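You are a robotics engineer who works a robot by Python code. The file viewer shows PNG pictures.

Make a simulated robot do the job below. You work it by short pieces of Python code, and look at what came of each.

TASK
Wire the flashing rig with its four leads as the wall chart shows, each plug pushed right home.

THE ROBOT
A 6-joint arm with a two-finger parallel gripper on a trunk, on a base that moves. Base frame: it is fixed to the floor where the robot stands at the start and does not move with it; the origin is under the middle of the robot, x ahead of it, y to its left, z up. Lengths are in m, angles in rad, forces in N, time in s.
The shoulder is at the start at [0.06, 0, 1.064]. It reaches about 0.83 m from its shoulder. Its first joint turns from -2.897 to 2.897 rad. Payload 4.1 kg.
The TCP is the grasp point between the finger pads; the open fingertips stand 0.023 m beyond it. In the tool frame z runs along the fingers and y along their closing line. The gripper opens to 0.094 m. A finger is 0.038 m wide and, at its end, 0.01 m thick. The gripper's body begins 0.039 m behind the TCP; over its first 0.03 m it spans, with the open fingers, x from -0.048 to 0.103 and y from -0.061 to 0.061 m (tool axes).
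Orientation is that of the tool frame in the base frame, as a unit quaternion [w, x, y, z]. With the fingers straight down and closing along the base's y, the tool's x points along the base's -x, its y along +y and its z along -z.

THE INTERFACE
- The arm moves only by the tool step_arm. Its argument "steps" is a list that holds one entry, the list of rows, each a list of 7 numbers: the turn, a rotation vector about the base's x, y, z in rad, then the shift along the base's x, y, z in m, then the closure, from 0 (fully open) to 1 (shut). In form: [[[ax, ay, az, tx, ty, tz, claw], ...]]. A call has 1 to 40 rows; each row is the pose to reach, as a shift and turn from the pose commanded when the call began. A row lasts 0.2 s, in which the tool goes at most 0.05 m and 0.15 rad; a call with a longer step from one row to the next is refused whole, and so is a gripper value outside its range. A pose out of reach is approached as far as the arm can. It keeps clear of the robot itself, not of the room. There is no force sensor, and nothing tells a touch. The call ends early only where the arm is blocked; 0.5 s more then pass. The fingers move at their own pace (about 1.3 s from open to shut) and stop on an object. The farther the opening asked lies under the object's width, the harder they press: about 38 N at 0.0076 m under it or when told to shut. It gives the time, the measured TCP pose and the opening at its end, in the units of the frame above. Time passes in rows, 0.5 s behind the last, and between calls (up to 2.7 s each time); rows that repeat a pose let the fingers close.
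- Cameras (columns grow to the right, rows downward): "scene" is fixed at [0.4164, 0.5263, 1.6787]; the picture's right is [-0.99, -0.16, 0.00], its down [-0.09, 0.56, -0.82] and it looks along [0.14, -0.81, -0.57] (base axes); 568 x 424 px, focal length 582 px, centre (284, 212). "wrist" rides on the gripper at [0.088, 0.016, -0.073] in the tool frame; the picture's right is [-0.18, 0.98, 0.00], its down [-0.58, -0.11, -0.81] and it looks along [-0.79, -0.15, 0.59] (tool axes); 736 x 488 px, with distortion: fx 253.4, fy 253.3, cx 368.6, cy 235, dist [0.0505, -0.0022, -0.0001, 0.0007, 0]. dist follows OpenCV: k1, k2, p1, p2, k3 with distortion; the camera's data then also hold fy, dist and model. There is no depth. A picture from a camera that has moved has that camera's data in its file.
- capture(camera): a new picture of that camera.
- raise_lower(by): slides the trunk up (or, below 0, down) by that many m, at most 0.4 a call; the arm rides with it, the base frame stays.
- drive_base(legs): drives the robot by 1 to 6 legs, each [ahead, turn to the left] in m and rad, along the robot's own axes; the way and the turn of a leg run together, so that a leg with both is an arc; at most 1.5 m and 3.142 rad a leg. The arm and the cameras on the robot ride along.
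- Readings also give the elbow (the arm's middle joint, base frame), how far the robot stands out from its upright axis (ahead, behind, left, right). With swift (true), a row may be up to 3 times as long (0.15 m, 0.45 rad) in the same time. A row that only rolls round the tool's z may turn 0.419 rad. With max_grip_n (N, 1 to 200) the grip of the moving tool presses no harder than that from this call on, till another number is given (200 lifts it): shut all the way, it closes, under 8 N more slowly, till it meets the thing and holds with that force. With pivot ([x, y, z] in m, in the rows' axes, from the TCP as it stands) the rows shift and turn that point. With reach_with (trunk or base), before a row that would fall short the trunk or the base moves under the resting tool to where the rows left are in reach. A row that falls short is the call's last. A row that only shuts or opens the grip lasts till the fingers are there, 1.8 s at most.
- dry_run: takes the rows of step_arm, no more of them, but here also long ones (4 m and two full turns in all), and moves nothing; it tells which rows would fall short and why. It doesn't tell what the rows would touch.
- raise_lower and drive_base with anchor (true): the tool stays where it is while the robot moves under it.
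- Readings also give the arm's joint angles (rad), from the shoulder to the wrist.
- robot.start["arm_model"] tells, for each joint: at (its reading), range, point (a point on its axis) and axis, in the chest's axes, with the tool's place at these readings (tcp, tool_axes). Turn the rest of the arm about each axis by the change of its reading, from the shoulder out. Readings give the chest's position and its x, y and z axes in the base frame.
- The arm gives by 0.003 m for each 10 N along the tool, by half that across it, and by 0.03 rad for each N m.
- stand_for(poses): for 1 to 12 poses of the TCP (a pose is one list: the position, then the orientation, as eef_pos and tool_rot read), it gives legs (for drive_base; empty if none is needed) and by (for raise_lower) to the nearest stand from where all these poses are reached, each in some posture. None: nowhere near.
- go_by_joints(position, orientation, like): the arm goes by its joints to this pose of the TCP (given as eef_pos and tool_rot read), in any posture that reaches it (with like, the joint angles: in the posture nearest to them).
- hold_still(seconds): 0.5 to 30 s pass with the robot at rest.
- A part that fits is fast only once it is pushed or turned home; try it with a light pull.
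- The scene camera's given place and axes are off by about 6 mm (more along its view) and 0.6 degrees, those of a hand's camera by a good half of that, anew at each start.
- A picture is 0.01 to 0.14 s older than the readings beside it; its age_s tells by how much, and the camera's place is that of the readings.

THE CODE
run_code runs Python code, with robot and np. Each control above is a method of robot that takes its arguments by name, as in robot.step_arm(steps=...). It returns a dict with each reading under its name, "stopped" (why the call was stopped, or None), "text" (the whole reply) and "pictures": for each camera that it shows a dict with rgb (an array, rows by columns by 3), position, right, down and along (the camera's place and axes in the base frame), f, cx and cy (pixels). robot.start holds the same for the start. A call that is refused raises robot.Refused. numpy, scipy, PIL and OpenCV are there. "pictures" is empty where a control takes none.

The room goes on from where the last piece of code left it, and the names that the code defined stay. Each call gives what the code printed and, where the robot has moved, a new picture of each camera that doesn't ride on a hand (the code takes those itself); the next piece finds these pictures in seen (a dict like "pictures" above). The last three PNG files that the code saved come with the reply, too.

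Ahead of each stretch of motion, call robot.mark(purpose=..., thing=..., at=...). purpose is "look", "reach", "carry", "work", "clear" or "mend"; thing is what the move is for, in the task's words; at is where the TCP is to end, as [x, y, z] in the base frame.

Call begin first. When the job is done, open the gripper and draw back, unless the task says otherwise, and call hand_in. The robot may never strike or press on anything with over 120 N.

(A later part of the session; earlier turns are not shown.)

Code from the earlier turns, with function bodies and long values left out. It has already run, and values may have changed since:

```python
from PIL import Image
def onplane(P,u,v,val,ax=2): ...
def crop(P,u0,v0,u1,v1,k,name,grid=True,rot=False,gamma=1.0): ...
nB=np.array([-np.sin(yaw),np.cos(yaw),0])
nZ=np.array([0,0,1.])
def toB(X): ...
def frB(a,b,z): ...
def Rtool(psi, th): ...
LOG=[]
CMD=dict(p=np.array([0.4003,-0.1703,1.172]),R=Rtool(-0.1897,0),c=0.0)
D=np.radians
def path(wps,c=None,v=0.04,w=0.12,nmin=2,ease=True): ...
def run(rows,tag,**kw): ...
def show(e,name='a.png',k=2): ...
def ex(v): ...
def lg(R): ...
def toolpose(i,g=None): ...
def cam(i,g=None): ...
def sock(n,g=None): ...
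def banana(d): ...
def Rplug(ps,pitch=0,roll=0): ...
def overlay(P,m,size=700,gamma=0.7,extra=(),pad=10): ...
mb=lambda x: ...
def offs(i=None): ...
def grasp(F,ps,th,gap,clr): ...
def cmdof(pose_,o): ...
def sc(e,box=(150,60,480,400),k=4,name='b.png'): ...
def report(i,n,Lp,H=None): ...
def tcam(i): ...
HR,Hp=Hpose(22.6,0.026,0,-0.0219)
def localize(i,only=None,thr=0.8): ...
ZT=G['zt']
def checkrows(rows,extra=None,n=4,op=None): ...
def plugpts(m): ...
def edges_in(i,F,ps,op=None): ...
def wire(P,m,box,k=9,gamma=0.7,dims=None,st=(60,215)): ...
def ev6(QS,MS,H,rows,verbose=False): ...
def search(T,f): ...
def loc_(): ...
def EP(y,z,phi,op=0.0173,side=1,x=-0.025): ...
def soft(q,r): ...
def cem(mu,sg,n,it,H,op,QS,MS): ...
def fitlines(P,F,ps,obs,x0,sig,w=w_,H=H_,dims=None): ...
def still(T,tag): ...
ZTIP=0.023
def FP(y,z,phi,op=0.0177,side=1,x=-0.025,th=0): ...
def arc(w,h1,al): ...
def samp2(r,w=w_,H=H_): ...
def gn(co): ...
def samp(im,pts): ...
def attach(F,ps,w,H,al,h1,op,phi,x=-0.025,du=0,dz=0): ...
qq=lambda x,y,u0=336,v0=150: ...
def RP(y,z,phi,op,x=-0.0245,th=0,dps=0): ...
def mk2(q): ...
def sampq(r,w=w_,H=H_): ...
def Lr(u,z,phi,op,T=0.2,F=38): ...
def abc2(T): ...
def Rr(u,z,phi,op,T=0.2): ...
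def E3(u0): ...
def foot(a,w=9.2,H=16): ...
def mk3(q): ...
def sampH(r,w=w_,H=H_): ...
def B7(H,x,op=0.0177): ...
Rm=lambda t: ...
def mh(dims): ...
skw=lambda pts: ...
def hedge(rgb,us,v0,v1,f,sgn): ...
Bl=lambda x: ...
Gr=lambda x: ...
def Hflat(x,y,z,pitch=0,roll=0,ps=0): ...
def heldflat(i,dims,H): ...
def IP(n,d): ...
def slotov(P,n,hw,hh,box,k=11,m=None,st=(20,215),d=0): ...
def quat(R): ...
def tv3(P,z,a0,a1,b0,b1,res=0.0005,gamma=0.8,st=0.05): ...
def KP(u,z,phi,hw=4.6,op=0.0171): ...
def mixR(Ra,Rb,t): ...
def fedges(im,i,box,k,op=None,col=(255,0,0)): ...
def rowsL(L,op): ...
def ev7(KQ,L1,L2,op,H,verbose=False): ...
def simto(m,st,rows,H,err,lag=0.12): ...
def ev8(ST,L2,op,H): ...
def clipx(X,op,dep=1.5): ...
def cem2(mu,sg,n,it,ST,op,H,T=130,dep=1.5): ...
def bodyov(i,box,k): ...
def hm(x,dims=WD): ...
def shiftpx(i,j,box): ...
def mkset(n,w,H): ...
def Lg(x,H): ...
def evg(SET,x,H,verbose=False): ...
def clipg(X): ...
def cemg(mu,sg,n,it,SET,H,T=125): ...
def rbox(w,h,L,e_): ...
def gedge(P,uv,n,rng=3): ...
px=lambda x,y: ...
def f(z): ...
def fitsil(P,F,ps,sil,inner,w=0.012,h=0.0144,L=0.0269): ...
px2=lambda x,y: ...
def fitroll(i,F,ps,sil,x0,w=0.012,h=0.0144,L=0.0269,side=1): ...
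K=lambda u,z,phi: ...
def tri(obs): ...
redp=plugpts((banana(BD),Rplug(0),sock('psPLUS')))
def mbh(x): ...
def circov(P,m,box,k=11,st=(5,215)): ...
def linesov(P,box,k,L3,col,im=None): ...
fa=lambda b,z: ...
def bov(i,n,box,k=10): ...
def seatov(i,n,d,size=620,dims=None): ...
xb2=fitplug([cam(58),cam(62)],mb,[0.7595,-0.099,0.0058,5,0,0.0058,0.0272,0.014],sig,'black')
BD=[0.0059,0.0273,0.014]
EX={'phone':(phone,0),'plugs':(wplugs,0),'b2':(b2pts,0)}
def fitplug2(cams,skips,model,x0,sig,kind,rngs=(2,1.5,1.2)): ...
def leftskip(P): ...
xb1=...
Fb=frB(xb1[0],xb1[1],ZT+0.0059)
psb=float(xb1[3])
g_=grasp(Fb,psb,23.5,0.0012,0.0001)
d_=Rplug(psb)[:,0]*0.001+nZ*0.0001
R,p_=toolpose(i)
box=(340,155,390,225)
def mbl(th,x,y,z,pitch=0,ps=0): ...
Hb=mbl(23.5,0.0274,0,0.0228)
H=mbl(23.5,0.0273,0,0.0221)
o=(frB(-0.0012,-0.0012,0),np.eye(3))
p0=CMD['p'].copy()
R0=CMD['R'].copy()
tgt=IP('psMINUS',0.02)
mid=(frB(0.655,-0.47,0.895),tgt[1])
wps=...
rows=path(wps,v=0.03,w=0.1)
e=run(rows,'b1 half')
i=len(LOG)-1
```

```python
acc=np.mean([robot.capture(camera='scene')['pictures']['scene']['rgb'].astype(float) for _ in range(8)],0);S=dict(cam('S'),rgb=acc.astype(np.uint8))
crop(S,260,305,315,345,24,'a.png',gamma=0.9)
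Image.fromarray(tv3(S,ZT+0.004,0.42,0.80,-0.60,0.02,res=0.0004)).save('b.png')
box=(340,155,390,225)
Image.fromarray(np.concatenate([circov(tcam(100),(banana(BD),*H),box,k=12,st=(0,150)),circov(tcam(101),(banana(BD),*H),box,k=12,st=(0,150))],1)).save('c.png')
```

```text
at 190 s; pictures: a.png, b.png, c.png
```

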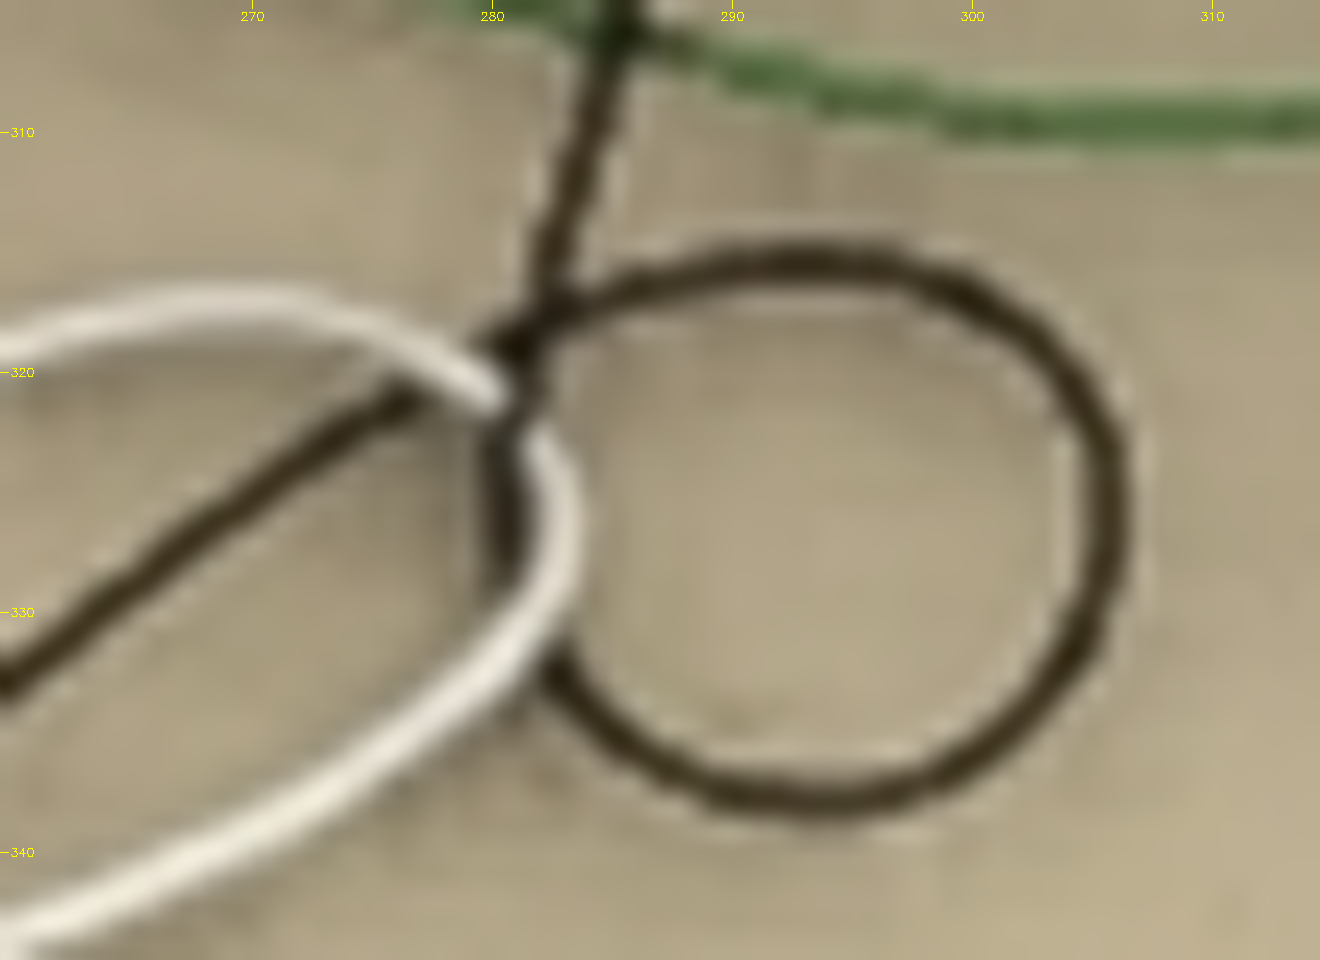

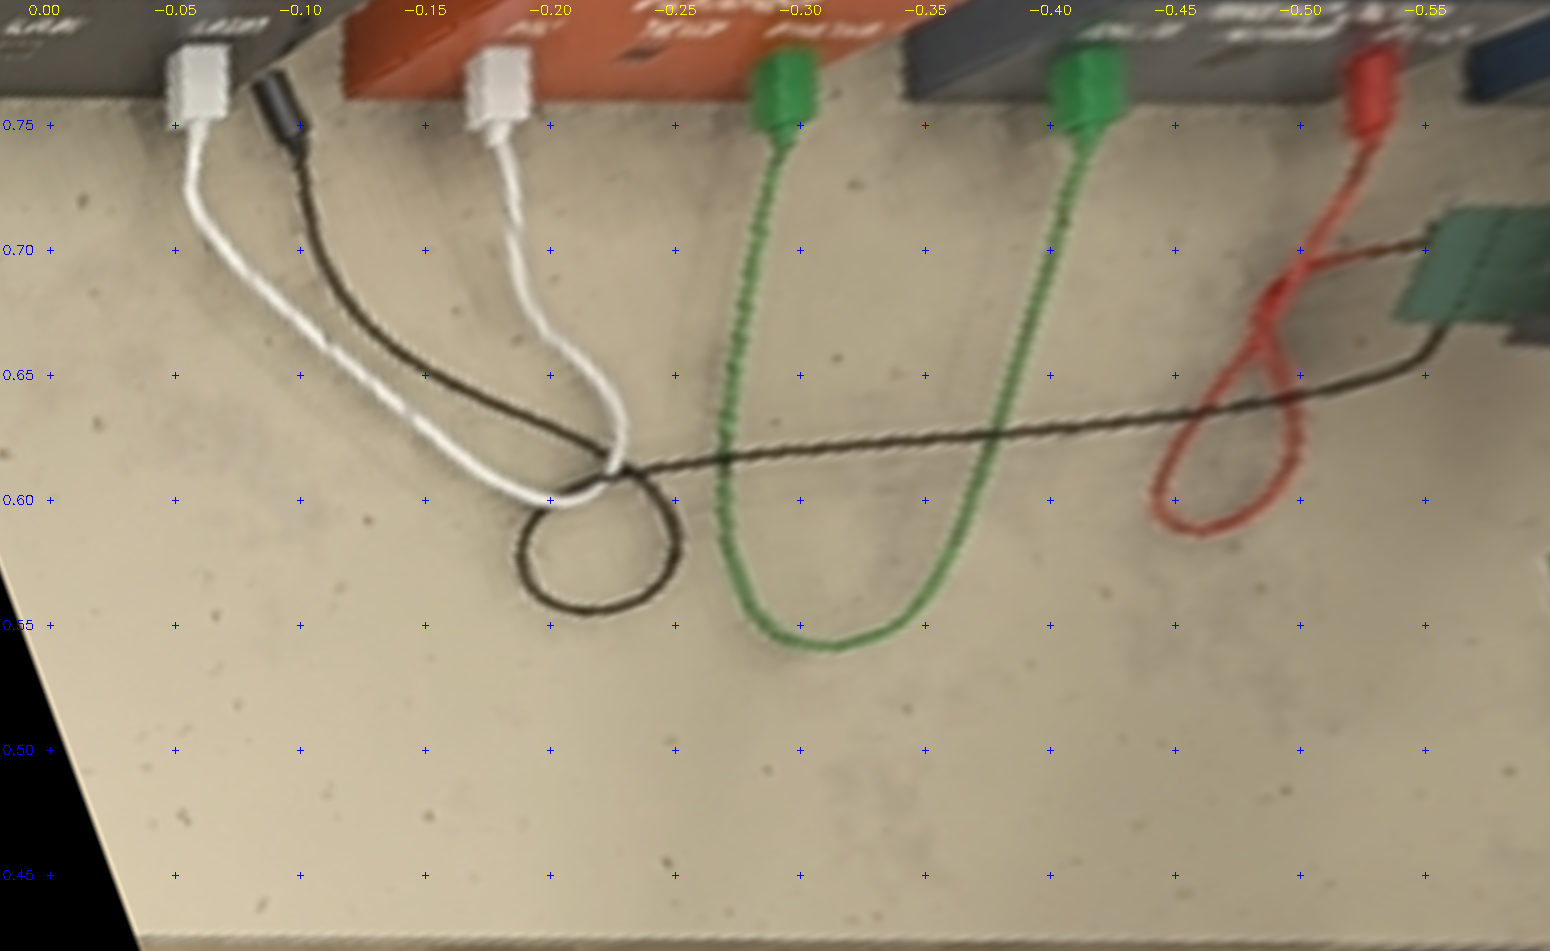

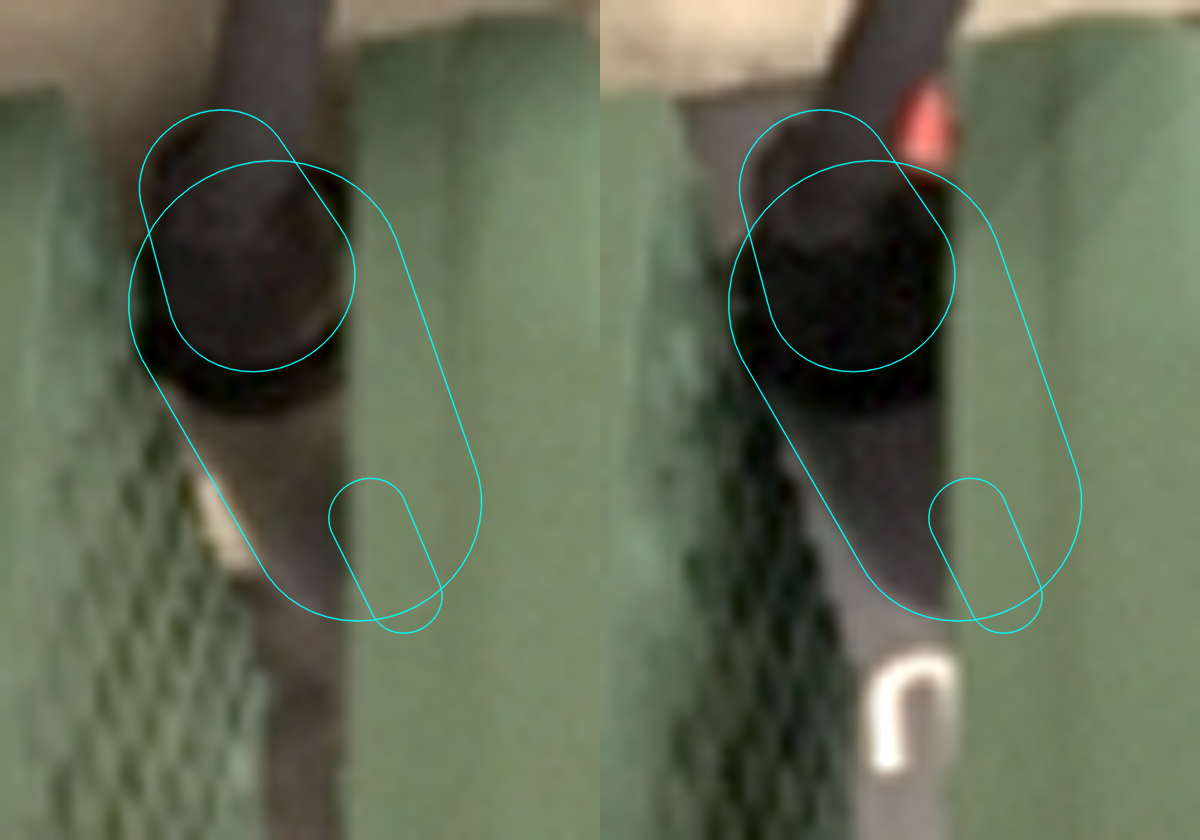

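```python
pre=IP('psMINUS',0.065);wps=[(frB(0.652,-0.58,0.888),tgt[1]),pre]
rows=path(wps,v=0.025,w=0.1);EX['red']=(np.r_[redp,plugpts((banana(BD),Rplug(0),sock('dkPLUS')))],0);checkrows(rows,extra=EX,op=0.0105,n=4);print(len(rows))
print(robot.dry_run(steps=[[[float(v) for v in r_] for r_ in rows]])['text'][:200])
e=run(rows,'psMINUS 65');i=len(LOG)-1;localize(i,['dkMINUS','EARTH','psMINUS']);report(i,'psMINUS',0.014,H);show(e);sc(e,box=(140,170,400,400),k=5)
```

```text
clearance mm [(('fingers', 'bench'), 33.5), (('fingers', 'red'), 45.1), (('fingers', 'ps'), 64.5), (('block', 'ps'), 65.4)]
9
every row is in reach
102 psMINUS 65 rows 9 t 191.8 stopped None cmd [ 0.6659 -0.6461  0.8629] err mm [-2.1 -2.   0.1] rot mrad [ 7.6 -3.7  2.5] open 0.0103 trunk [-0.492, 0.098]
loc 102 specks 10 [] corr [-0.9  0.6 -0.6  0.1 -0.6 -0.1] med px 0.15
view 102 shoulder-sock mm [-65.01  -0.13   0.74] tip-sock [-51.01  -0.19   0.77] roll,pitch(down+),yaw [ 0.37 -0.11  0.09] | tool-cmd [-1.26 -1.86  0.68] [ 6.5 -2.   1.5]
at 192 s; pictures: scene, a.png, b.png
```

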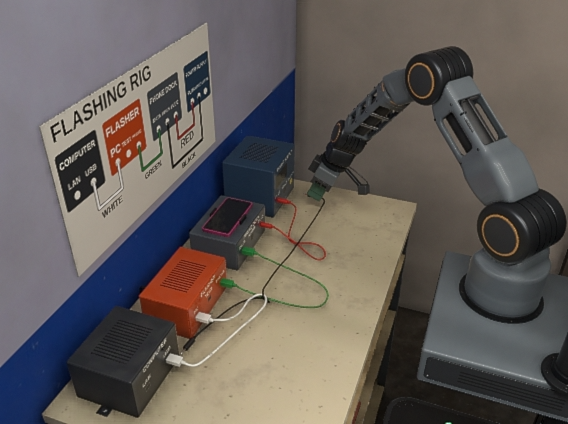

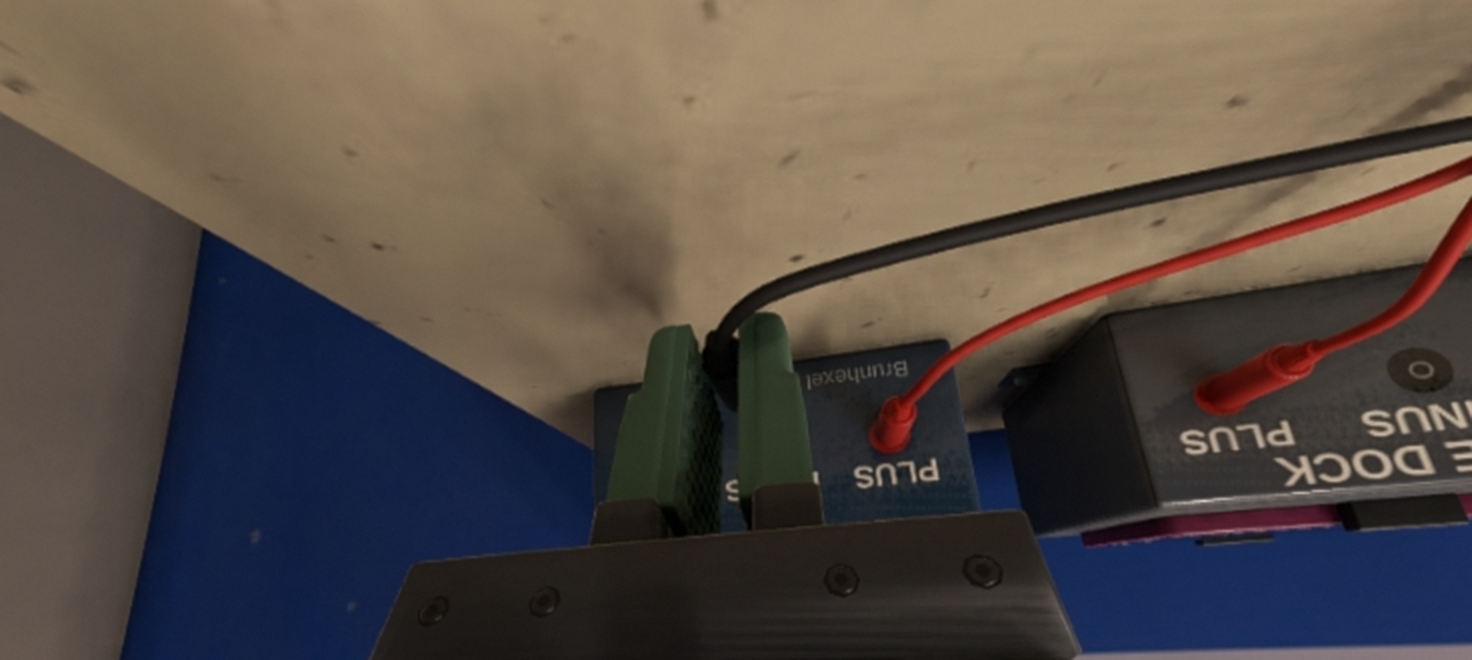

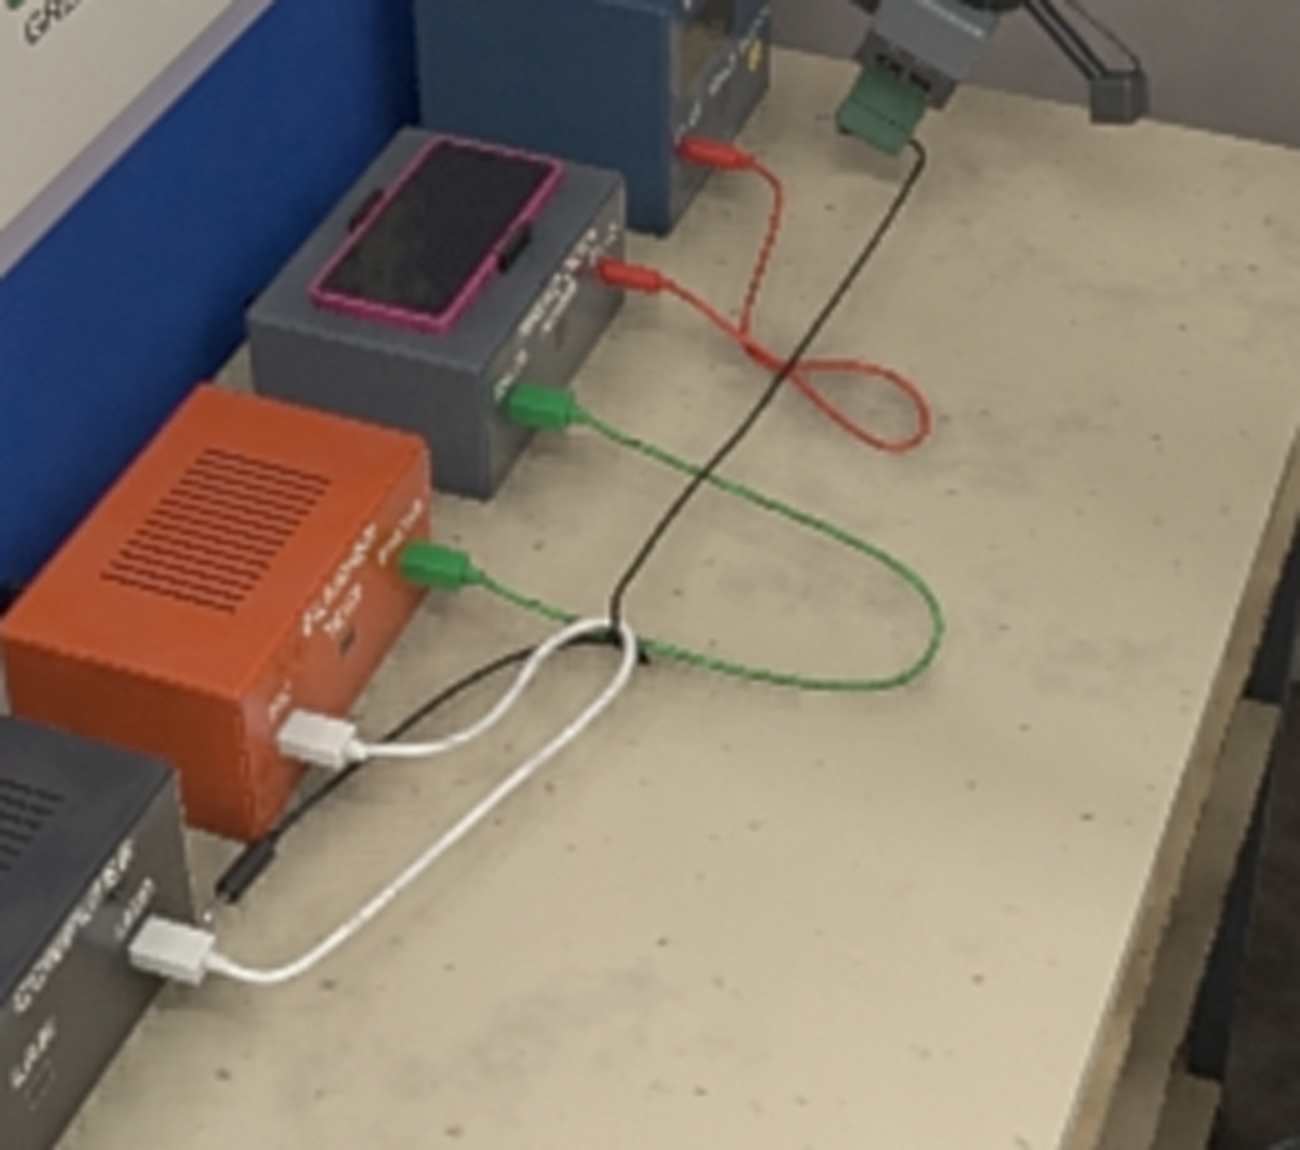

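```python
e=LOG[102]
P=dict(cam('S'),rgb=e['S']['rgb'])
Image.fromarray(tv3(P,ZT+0.003,0.40,0.85,-0.80,0.15,res=0.0007)).save('a.png')
sc(e,(130,60,480,420),4,'b.png')
show(e,'c.png')
```

```text
at 192 s; pictures: a.png, b.png, c.png
```

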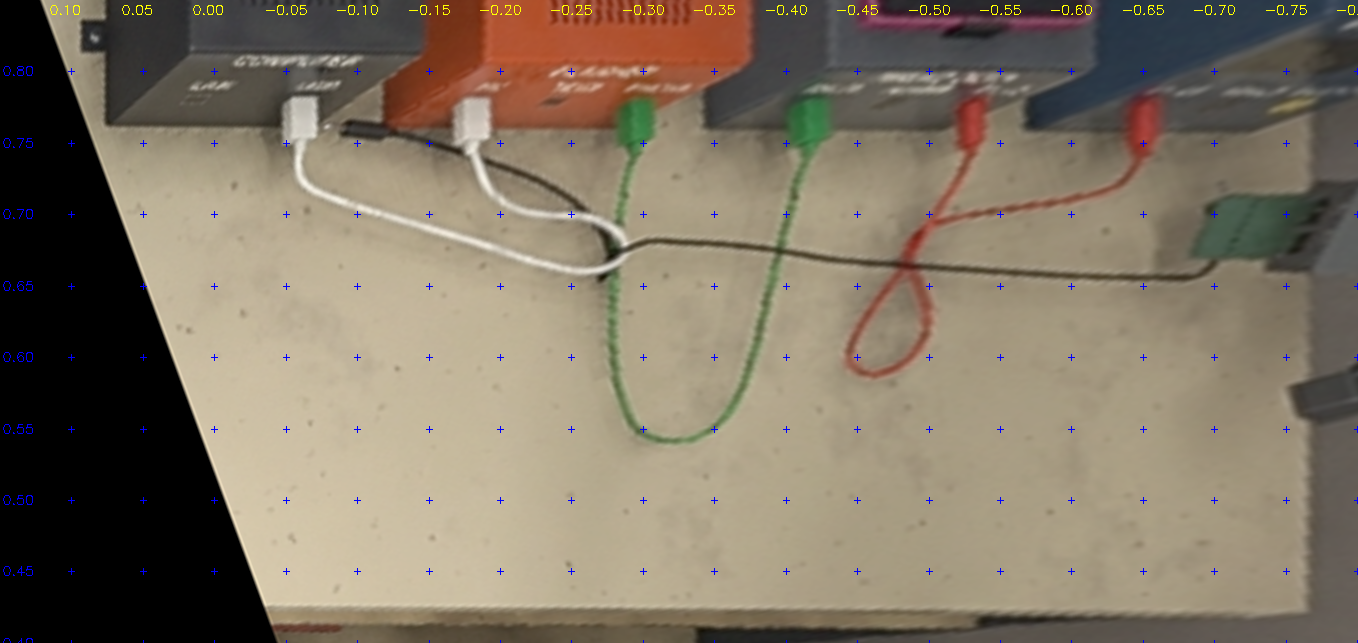

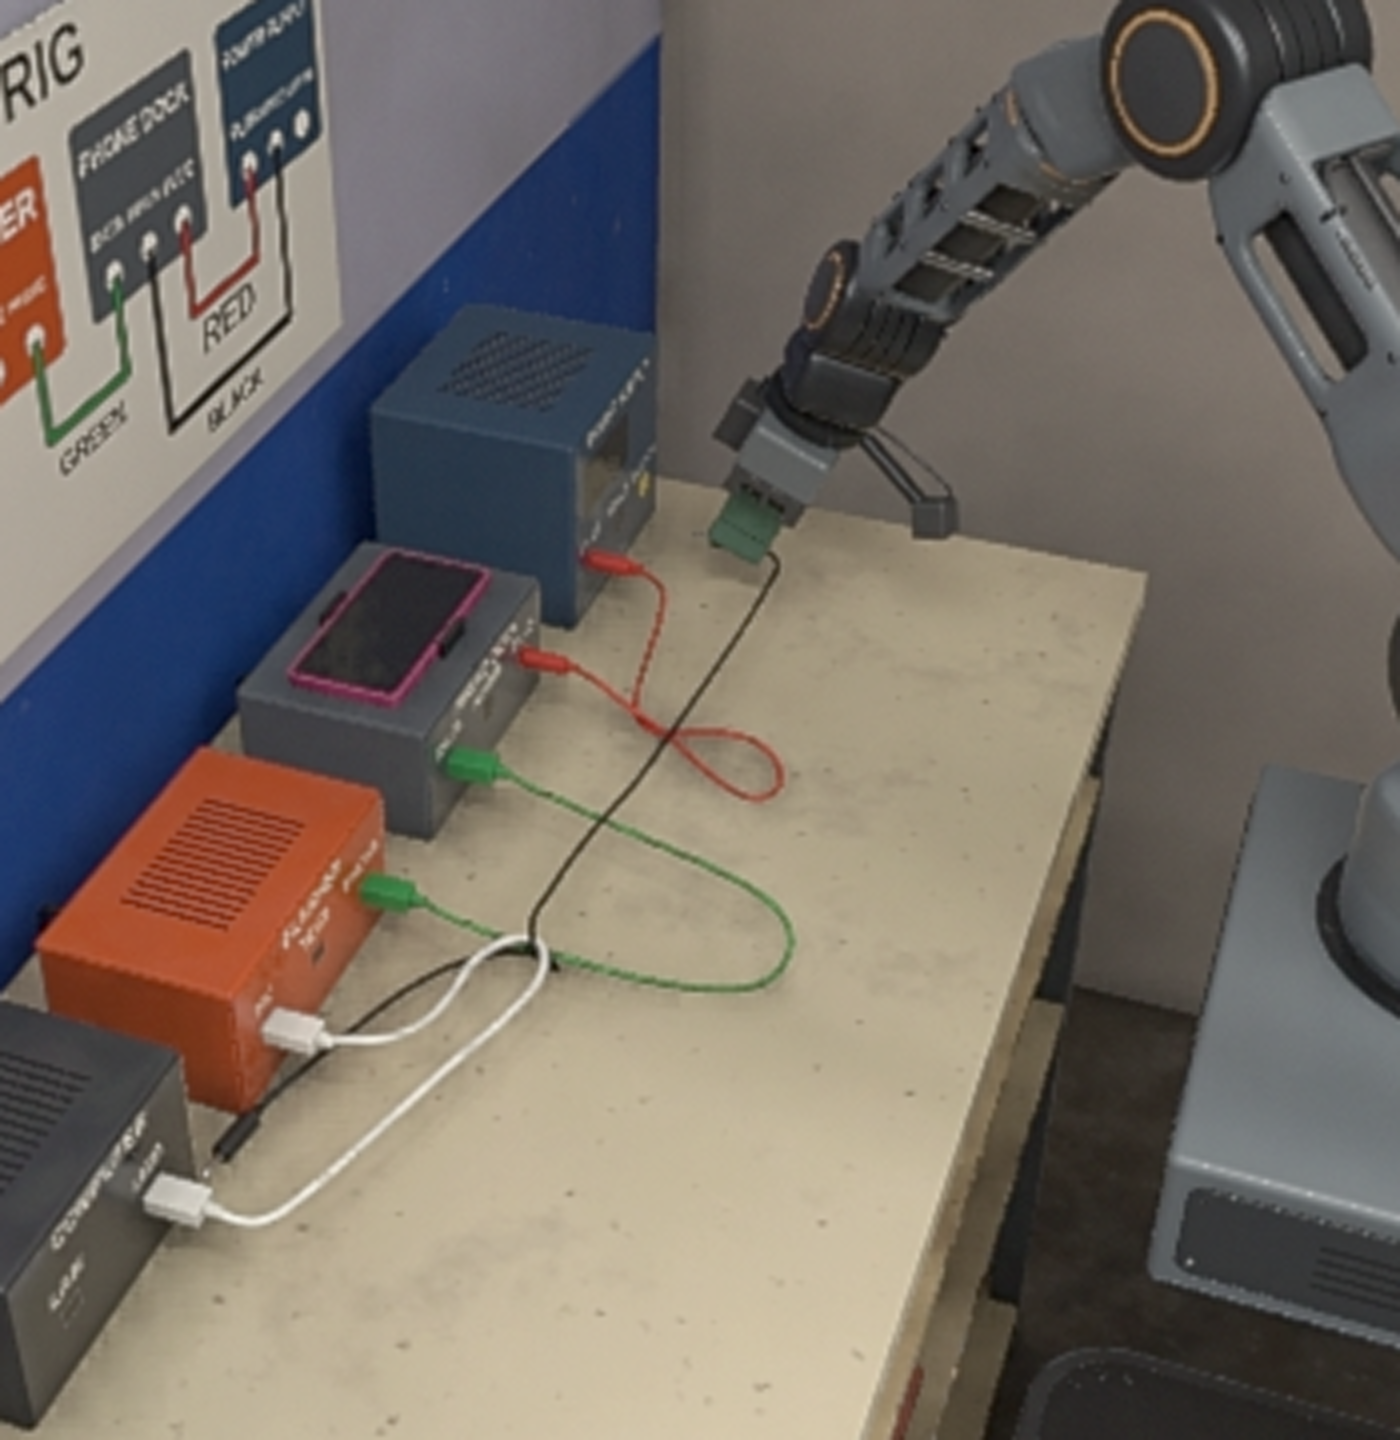

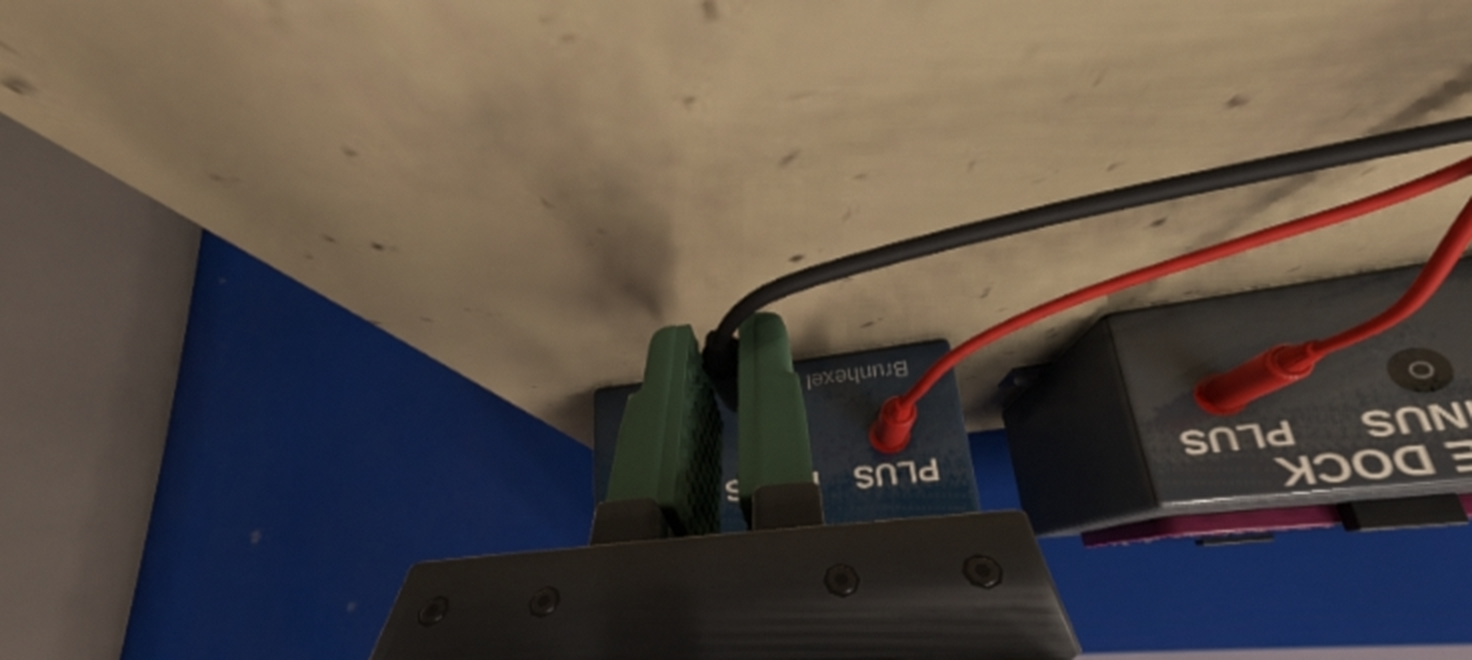

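```python
rs=[robot.capture(camera='scene')['pictures']['scene']['rgb'].astype(float) for _ in range(8)]
print([float(np.abs(r-rs[0]).mean()) for r in rs])
av=np.mean(rs,0)
im=Image.fromarray(np.clip(av,0,255).astype(np.uint8)).crop((235,275,295,320)).resize((1200,900),Image.BICUBIC);im.save('a.png')
im=Image.fromarray(np.clip(av,0,255).astype(np.uint8)).crop((160,315,230,375)).resize((1190,1020),Image.BICUBIC);im.save('b.png')
ims=[]
for i in (99,100,101,102):
    ims.append(np.array(Image.fromarray(LOG[i]['S']['rgb']).crop((150,220,370,400)).resize((880,720),Image.LANCZOS)))
Image.fromarray(np.concatenate([np.concatenate(ims[:2],1),np.concatenate(ims[2:],1)],0)).save('c.png')
print([(i,LOG[i]['tag']) for i in range(95,103)])
```

```text
[0.0, 0.7997871268491452, 0.7991227633094162, 0.8014466516077597, 0.7979656634777217, 0.7971407454158915, 0.8002217313313845, 0.7991144587651696]
[(95, 'r1 push'), (96, 'r1 pull'), (97, 'r1 release'), (98, 'pre b1'), (99, 'at b1'), (100, 'grip b1'), (101, 'b1 half'), (102, 'psMINUS 65')]
at 192 s; pictures: a.png, b.png, c.png
```

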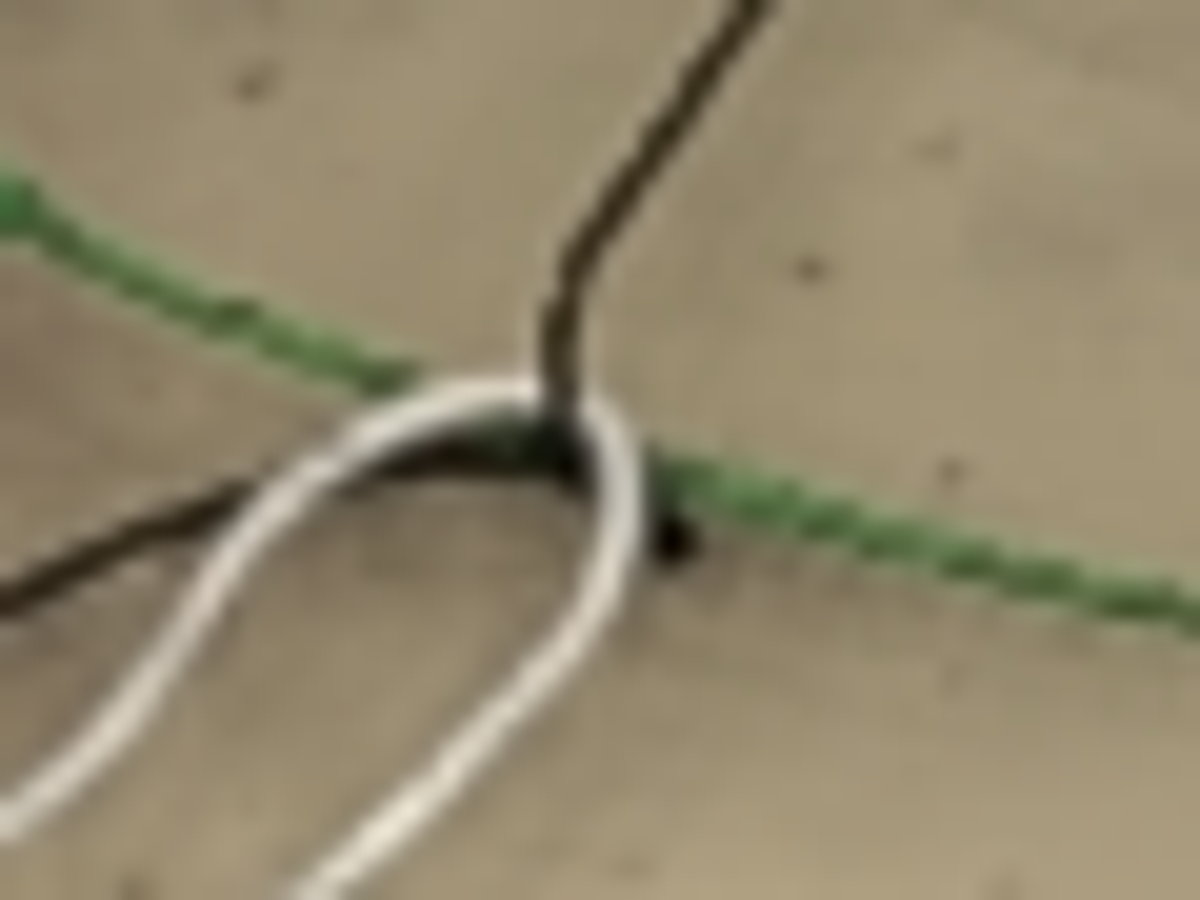

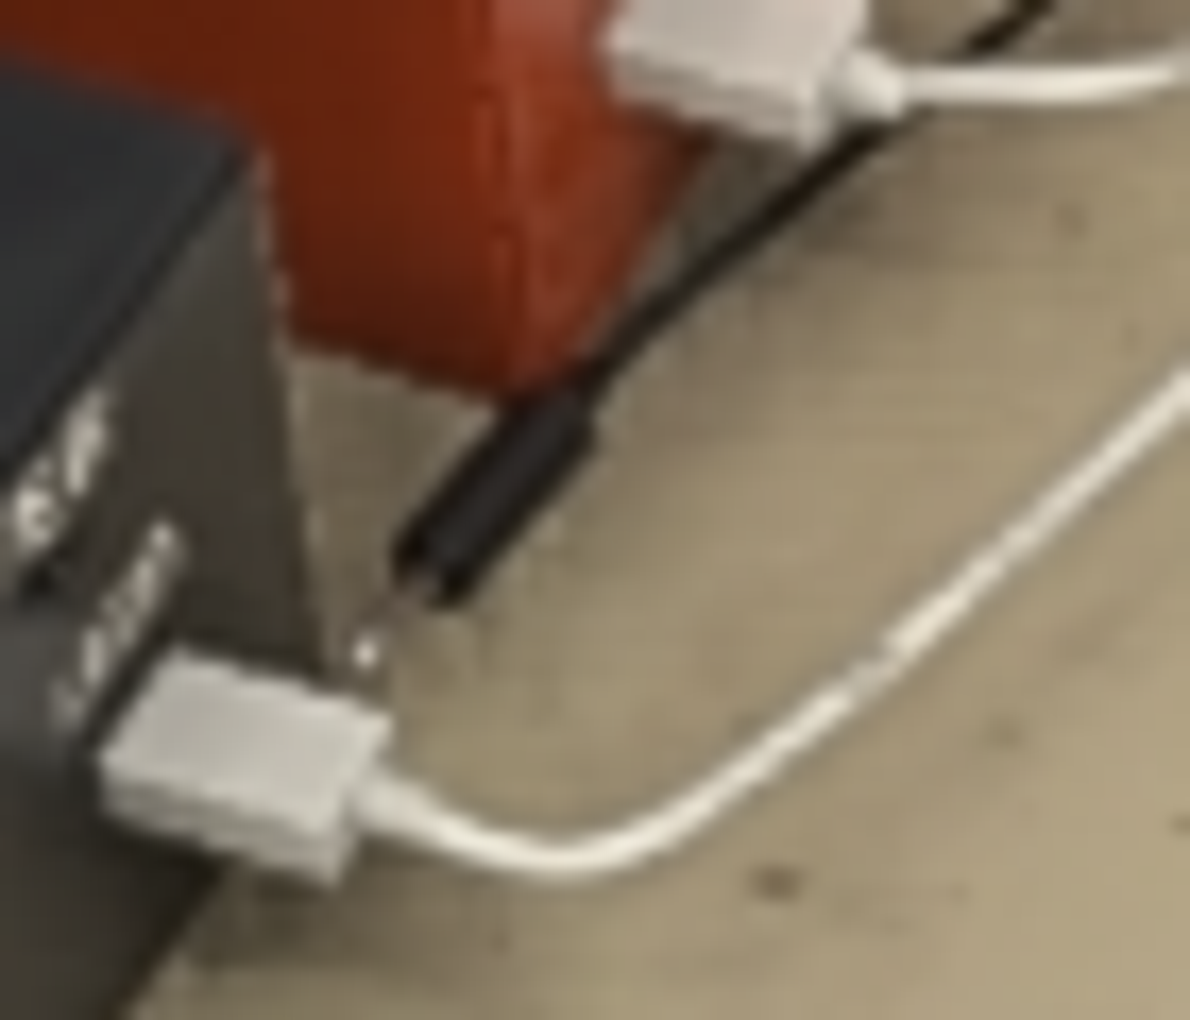

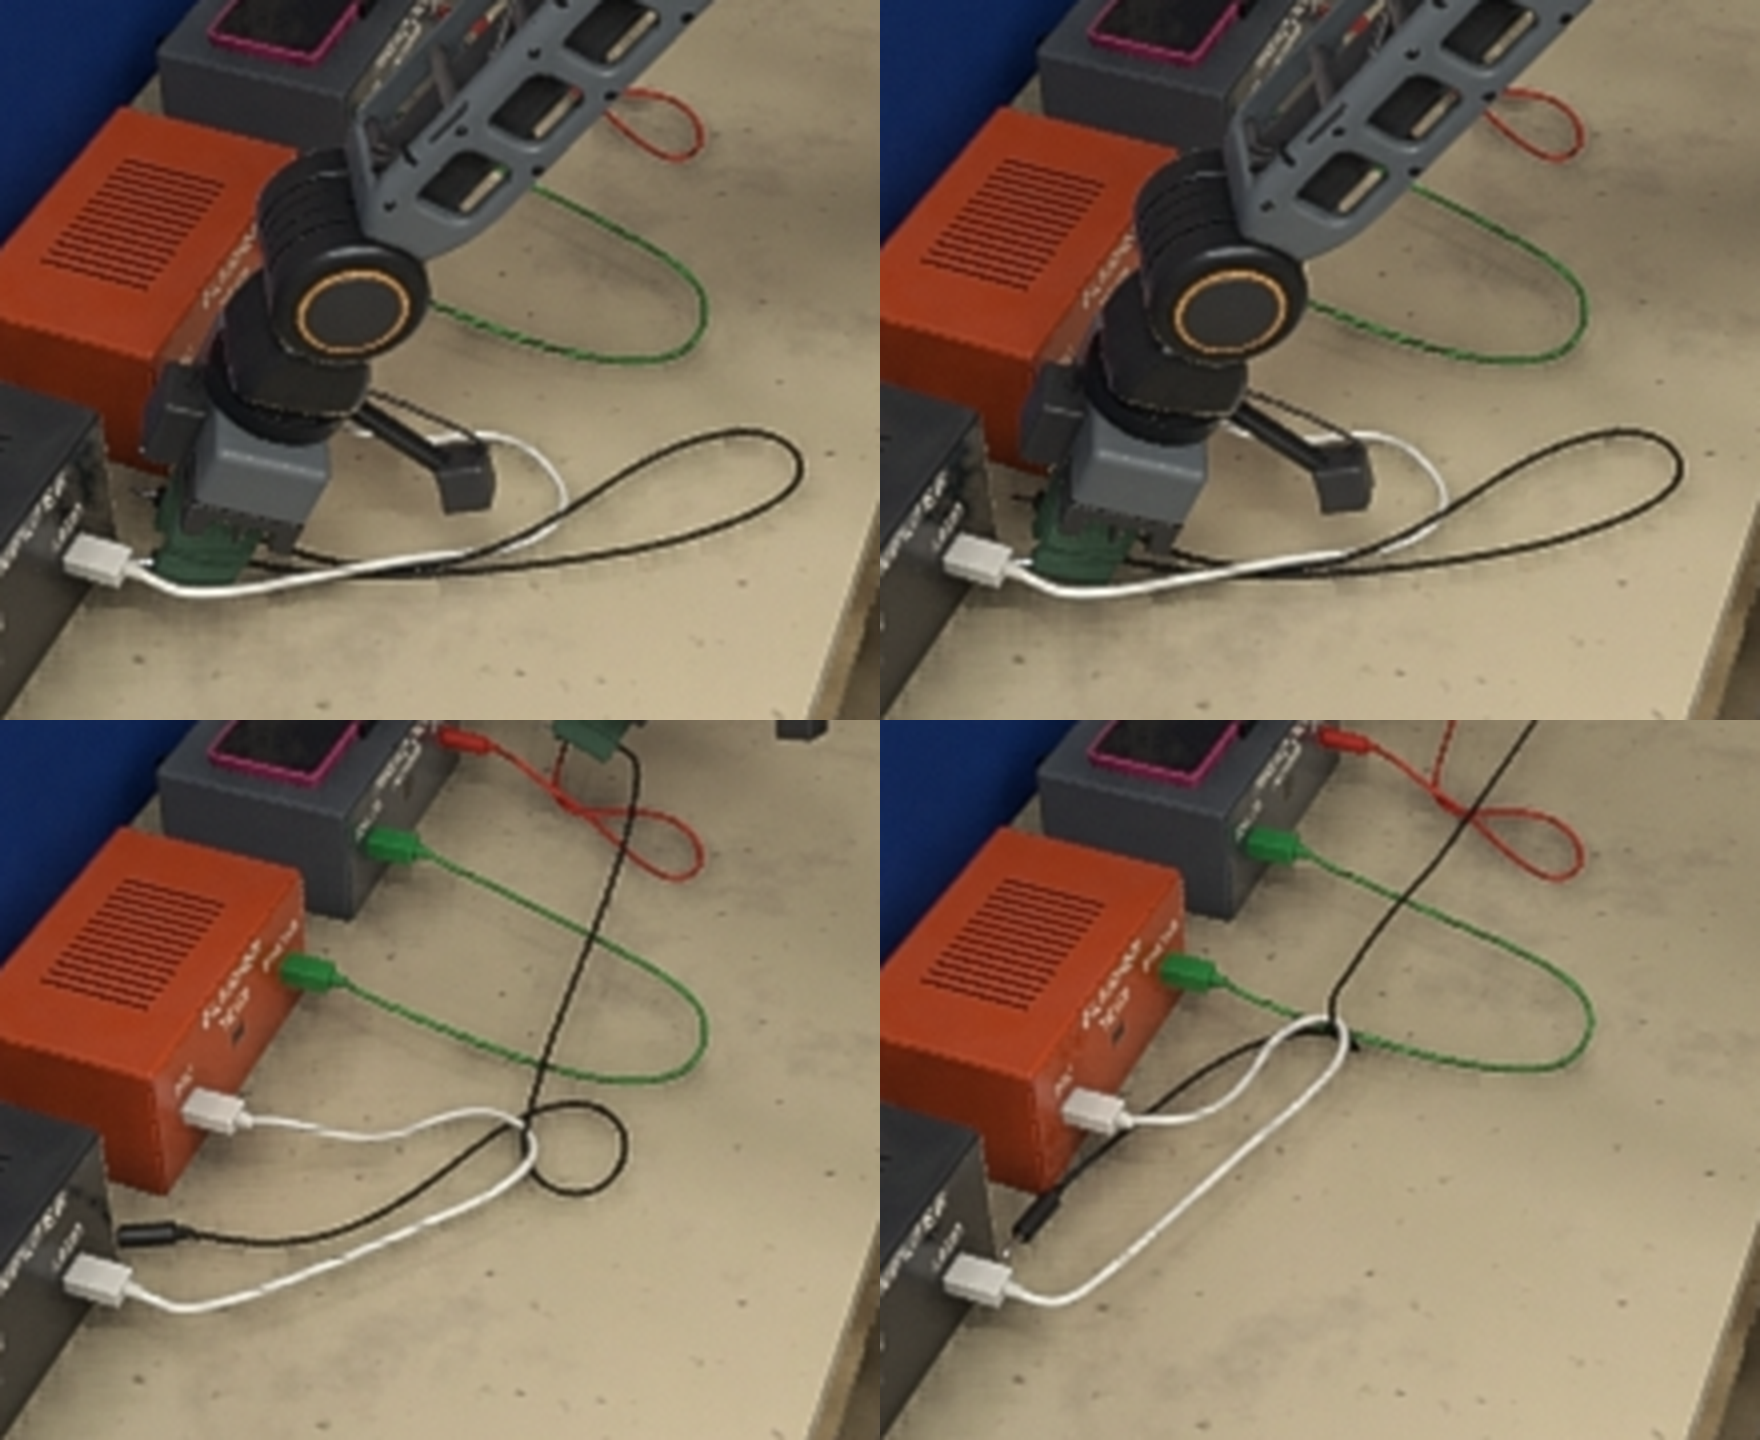

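```python
Ps=cam('S')
for uv in((405,310),(425,315)): print(toB(onplane(Ps,*uv,0.0)) if True else None)
print(CMD['p'],toB(CMD['p']),LOG[102]['r']['trunk travel left (down, up)'],[ (k,v) for k,v in LOG[102]['r'].items() if k not in('pictures','text')])
R0=CMD['R']
rows=path([(frB(0.56,-0.69,1.08),R0),(frB(0.45,-0.75,1.2),R0)],v=0.025)
print(len(rows));print(robot.dry_run(steps=[rows.tolist()])['text'])
Image.fromarray(LOG[102]['S']['rgb']).resize((1136,848),Image.LANCZOS).save('a.png')
```

```text
[ 0.4345 -1.2106  0.    ]
[ 0.3538 -1.2101  0.    ]
[ 0.5396 -0.7548  0.8629] [ 0.6659 -0.6461  0.8629] [-0.492, 0.098] [('stopped', None), ('time_s', 191.8), ('eef_pos', [0.5372, -0.7563, 0.863]), ('tool_rot', [0.205, 0.09, 0.975, -0.015]), ('opening', 0.0103), ('joint angles', [0.634, 0.773, 0.0, 1.672, 0.614, 0.438, -1.166]), ('elbow', [0.301, -0.5665, 1.2589]), ("joints allow a turn about the tool's z of", [4.189, -1.745]), ('trunk travel left (down, up)', [-0.492, 0.098]), ('robot x, y, heading', [0.0783, -0.3783, -0.191]), ('stands out', [0.551, 0.256, 0.268, 0.344]), ('chest position', [0.0789, -0.3768, 1.0618]), ('chest axes', [[0.9821, -0.1886, -0.0001], [0.1886, 0.9821, 0.0001], [0.0001, -0.0001, 1.0]])]
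18
every row is in reach
at 192 s; pictures: scene, a.png
```

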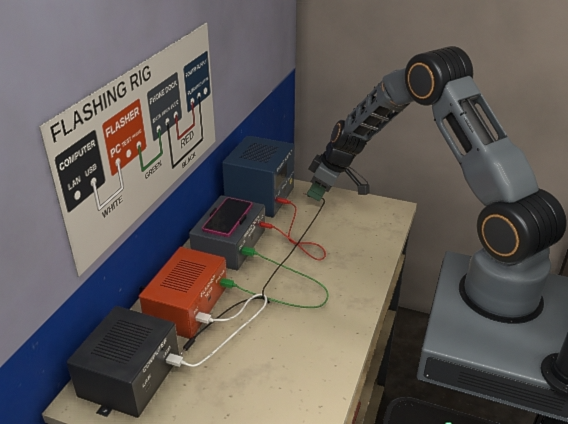

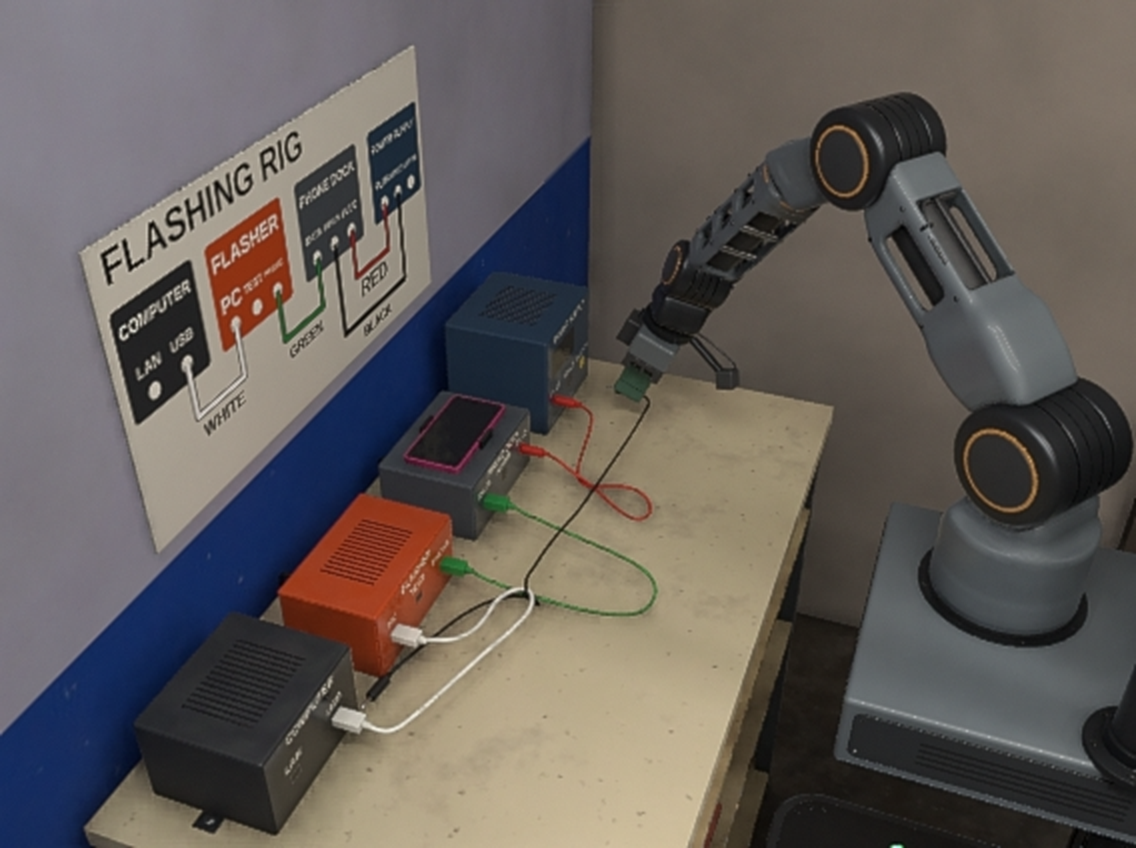

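```python
robot.mark(purpose='mend',thing='black lead (draw it out of the white lead\'s loop)',at=frB(0.45,-0.75,1.2).tolist())
e=run(path([(frB(0.58,-0.685,1.05),R0)],v=0.025),'draw black 1')
sc(e,(130,100,480,420),4,'b.png')
```

```text
103 draw black 1 rows 10 t 194.6 stopped None cmd [ 0.58  -0.685  1.05 ] err mm [ 0.5 -1.2  1. ] rot mrad [ 7.6 -3.7  2.5] open 0.0103 trunk [-0.492, 0.098]
at 195 s; pictures: scene, b.png
```

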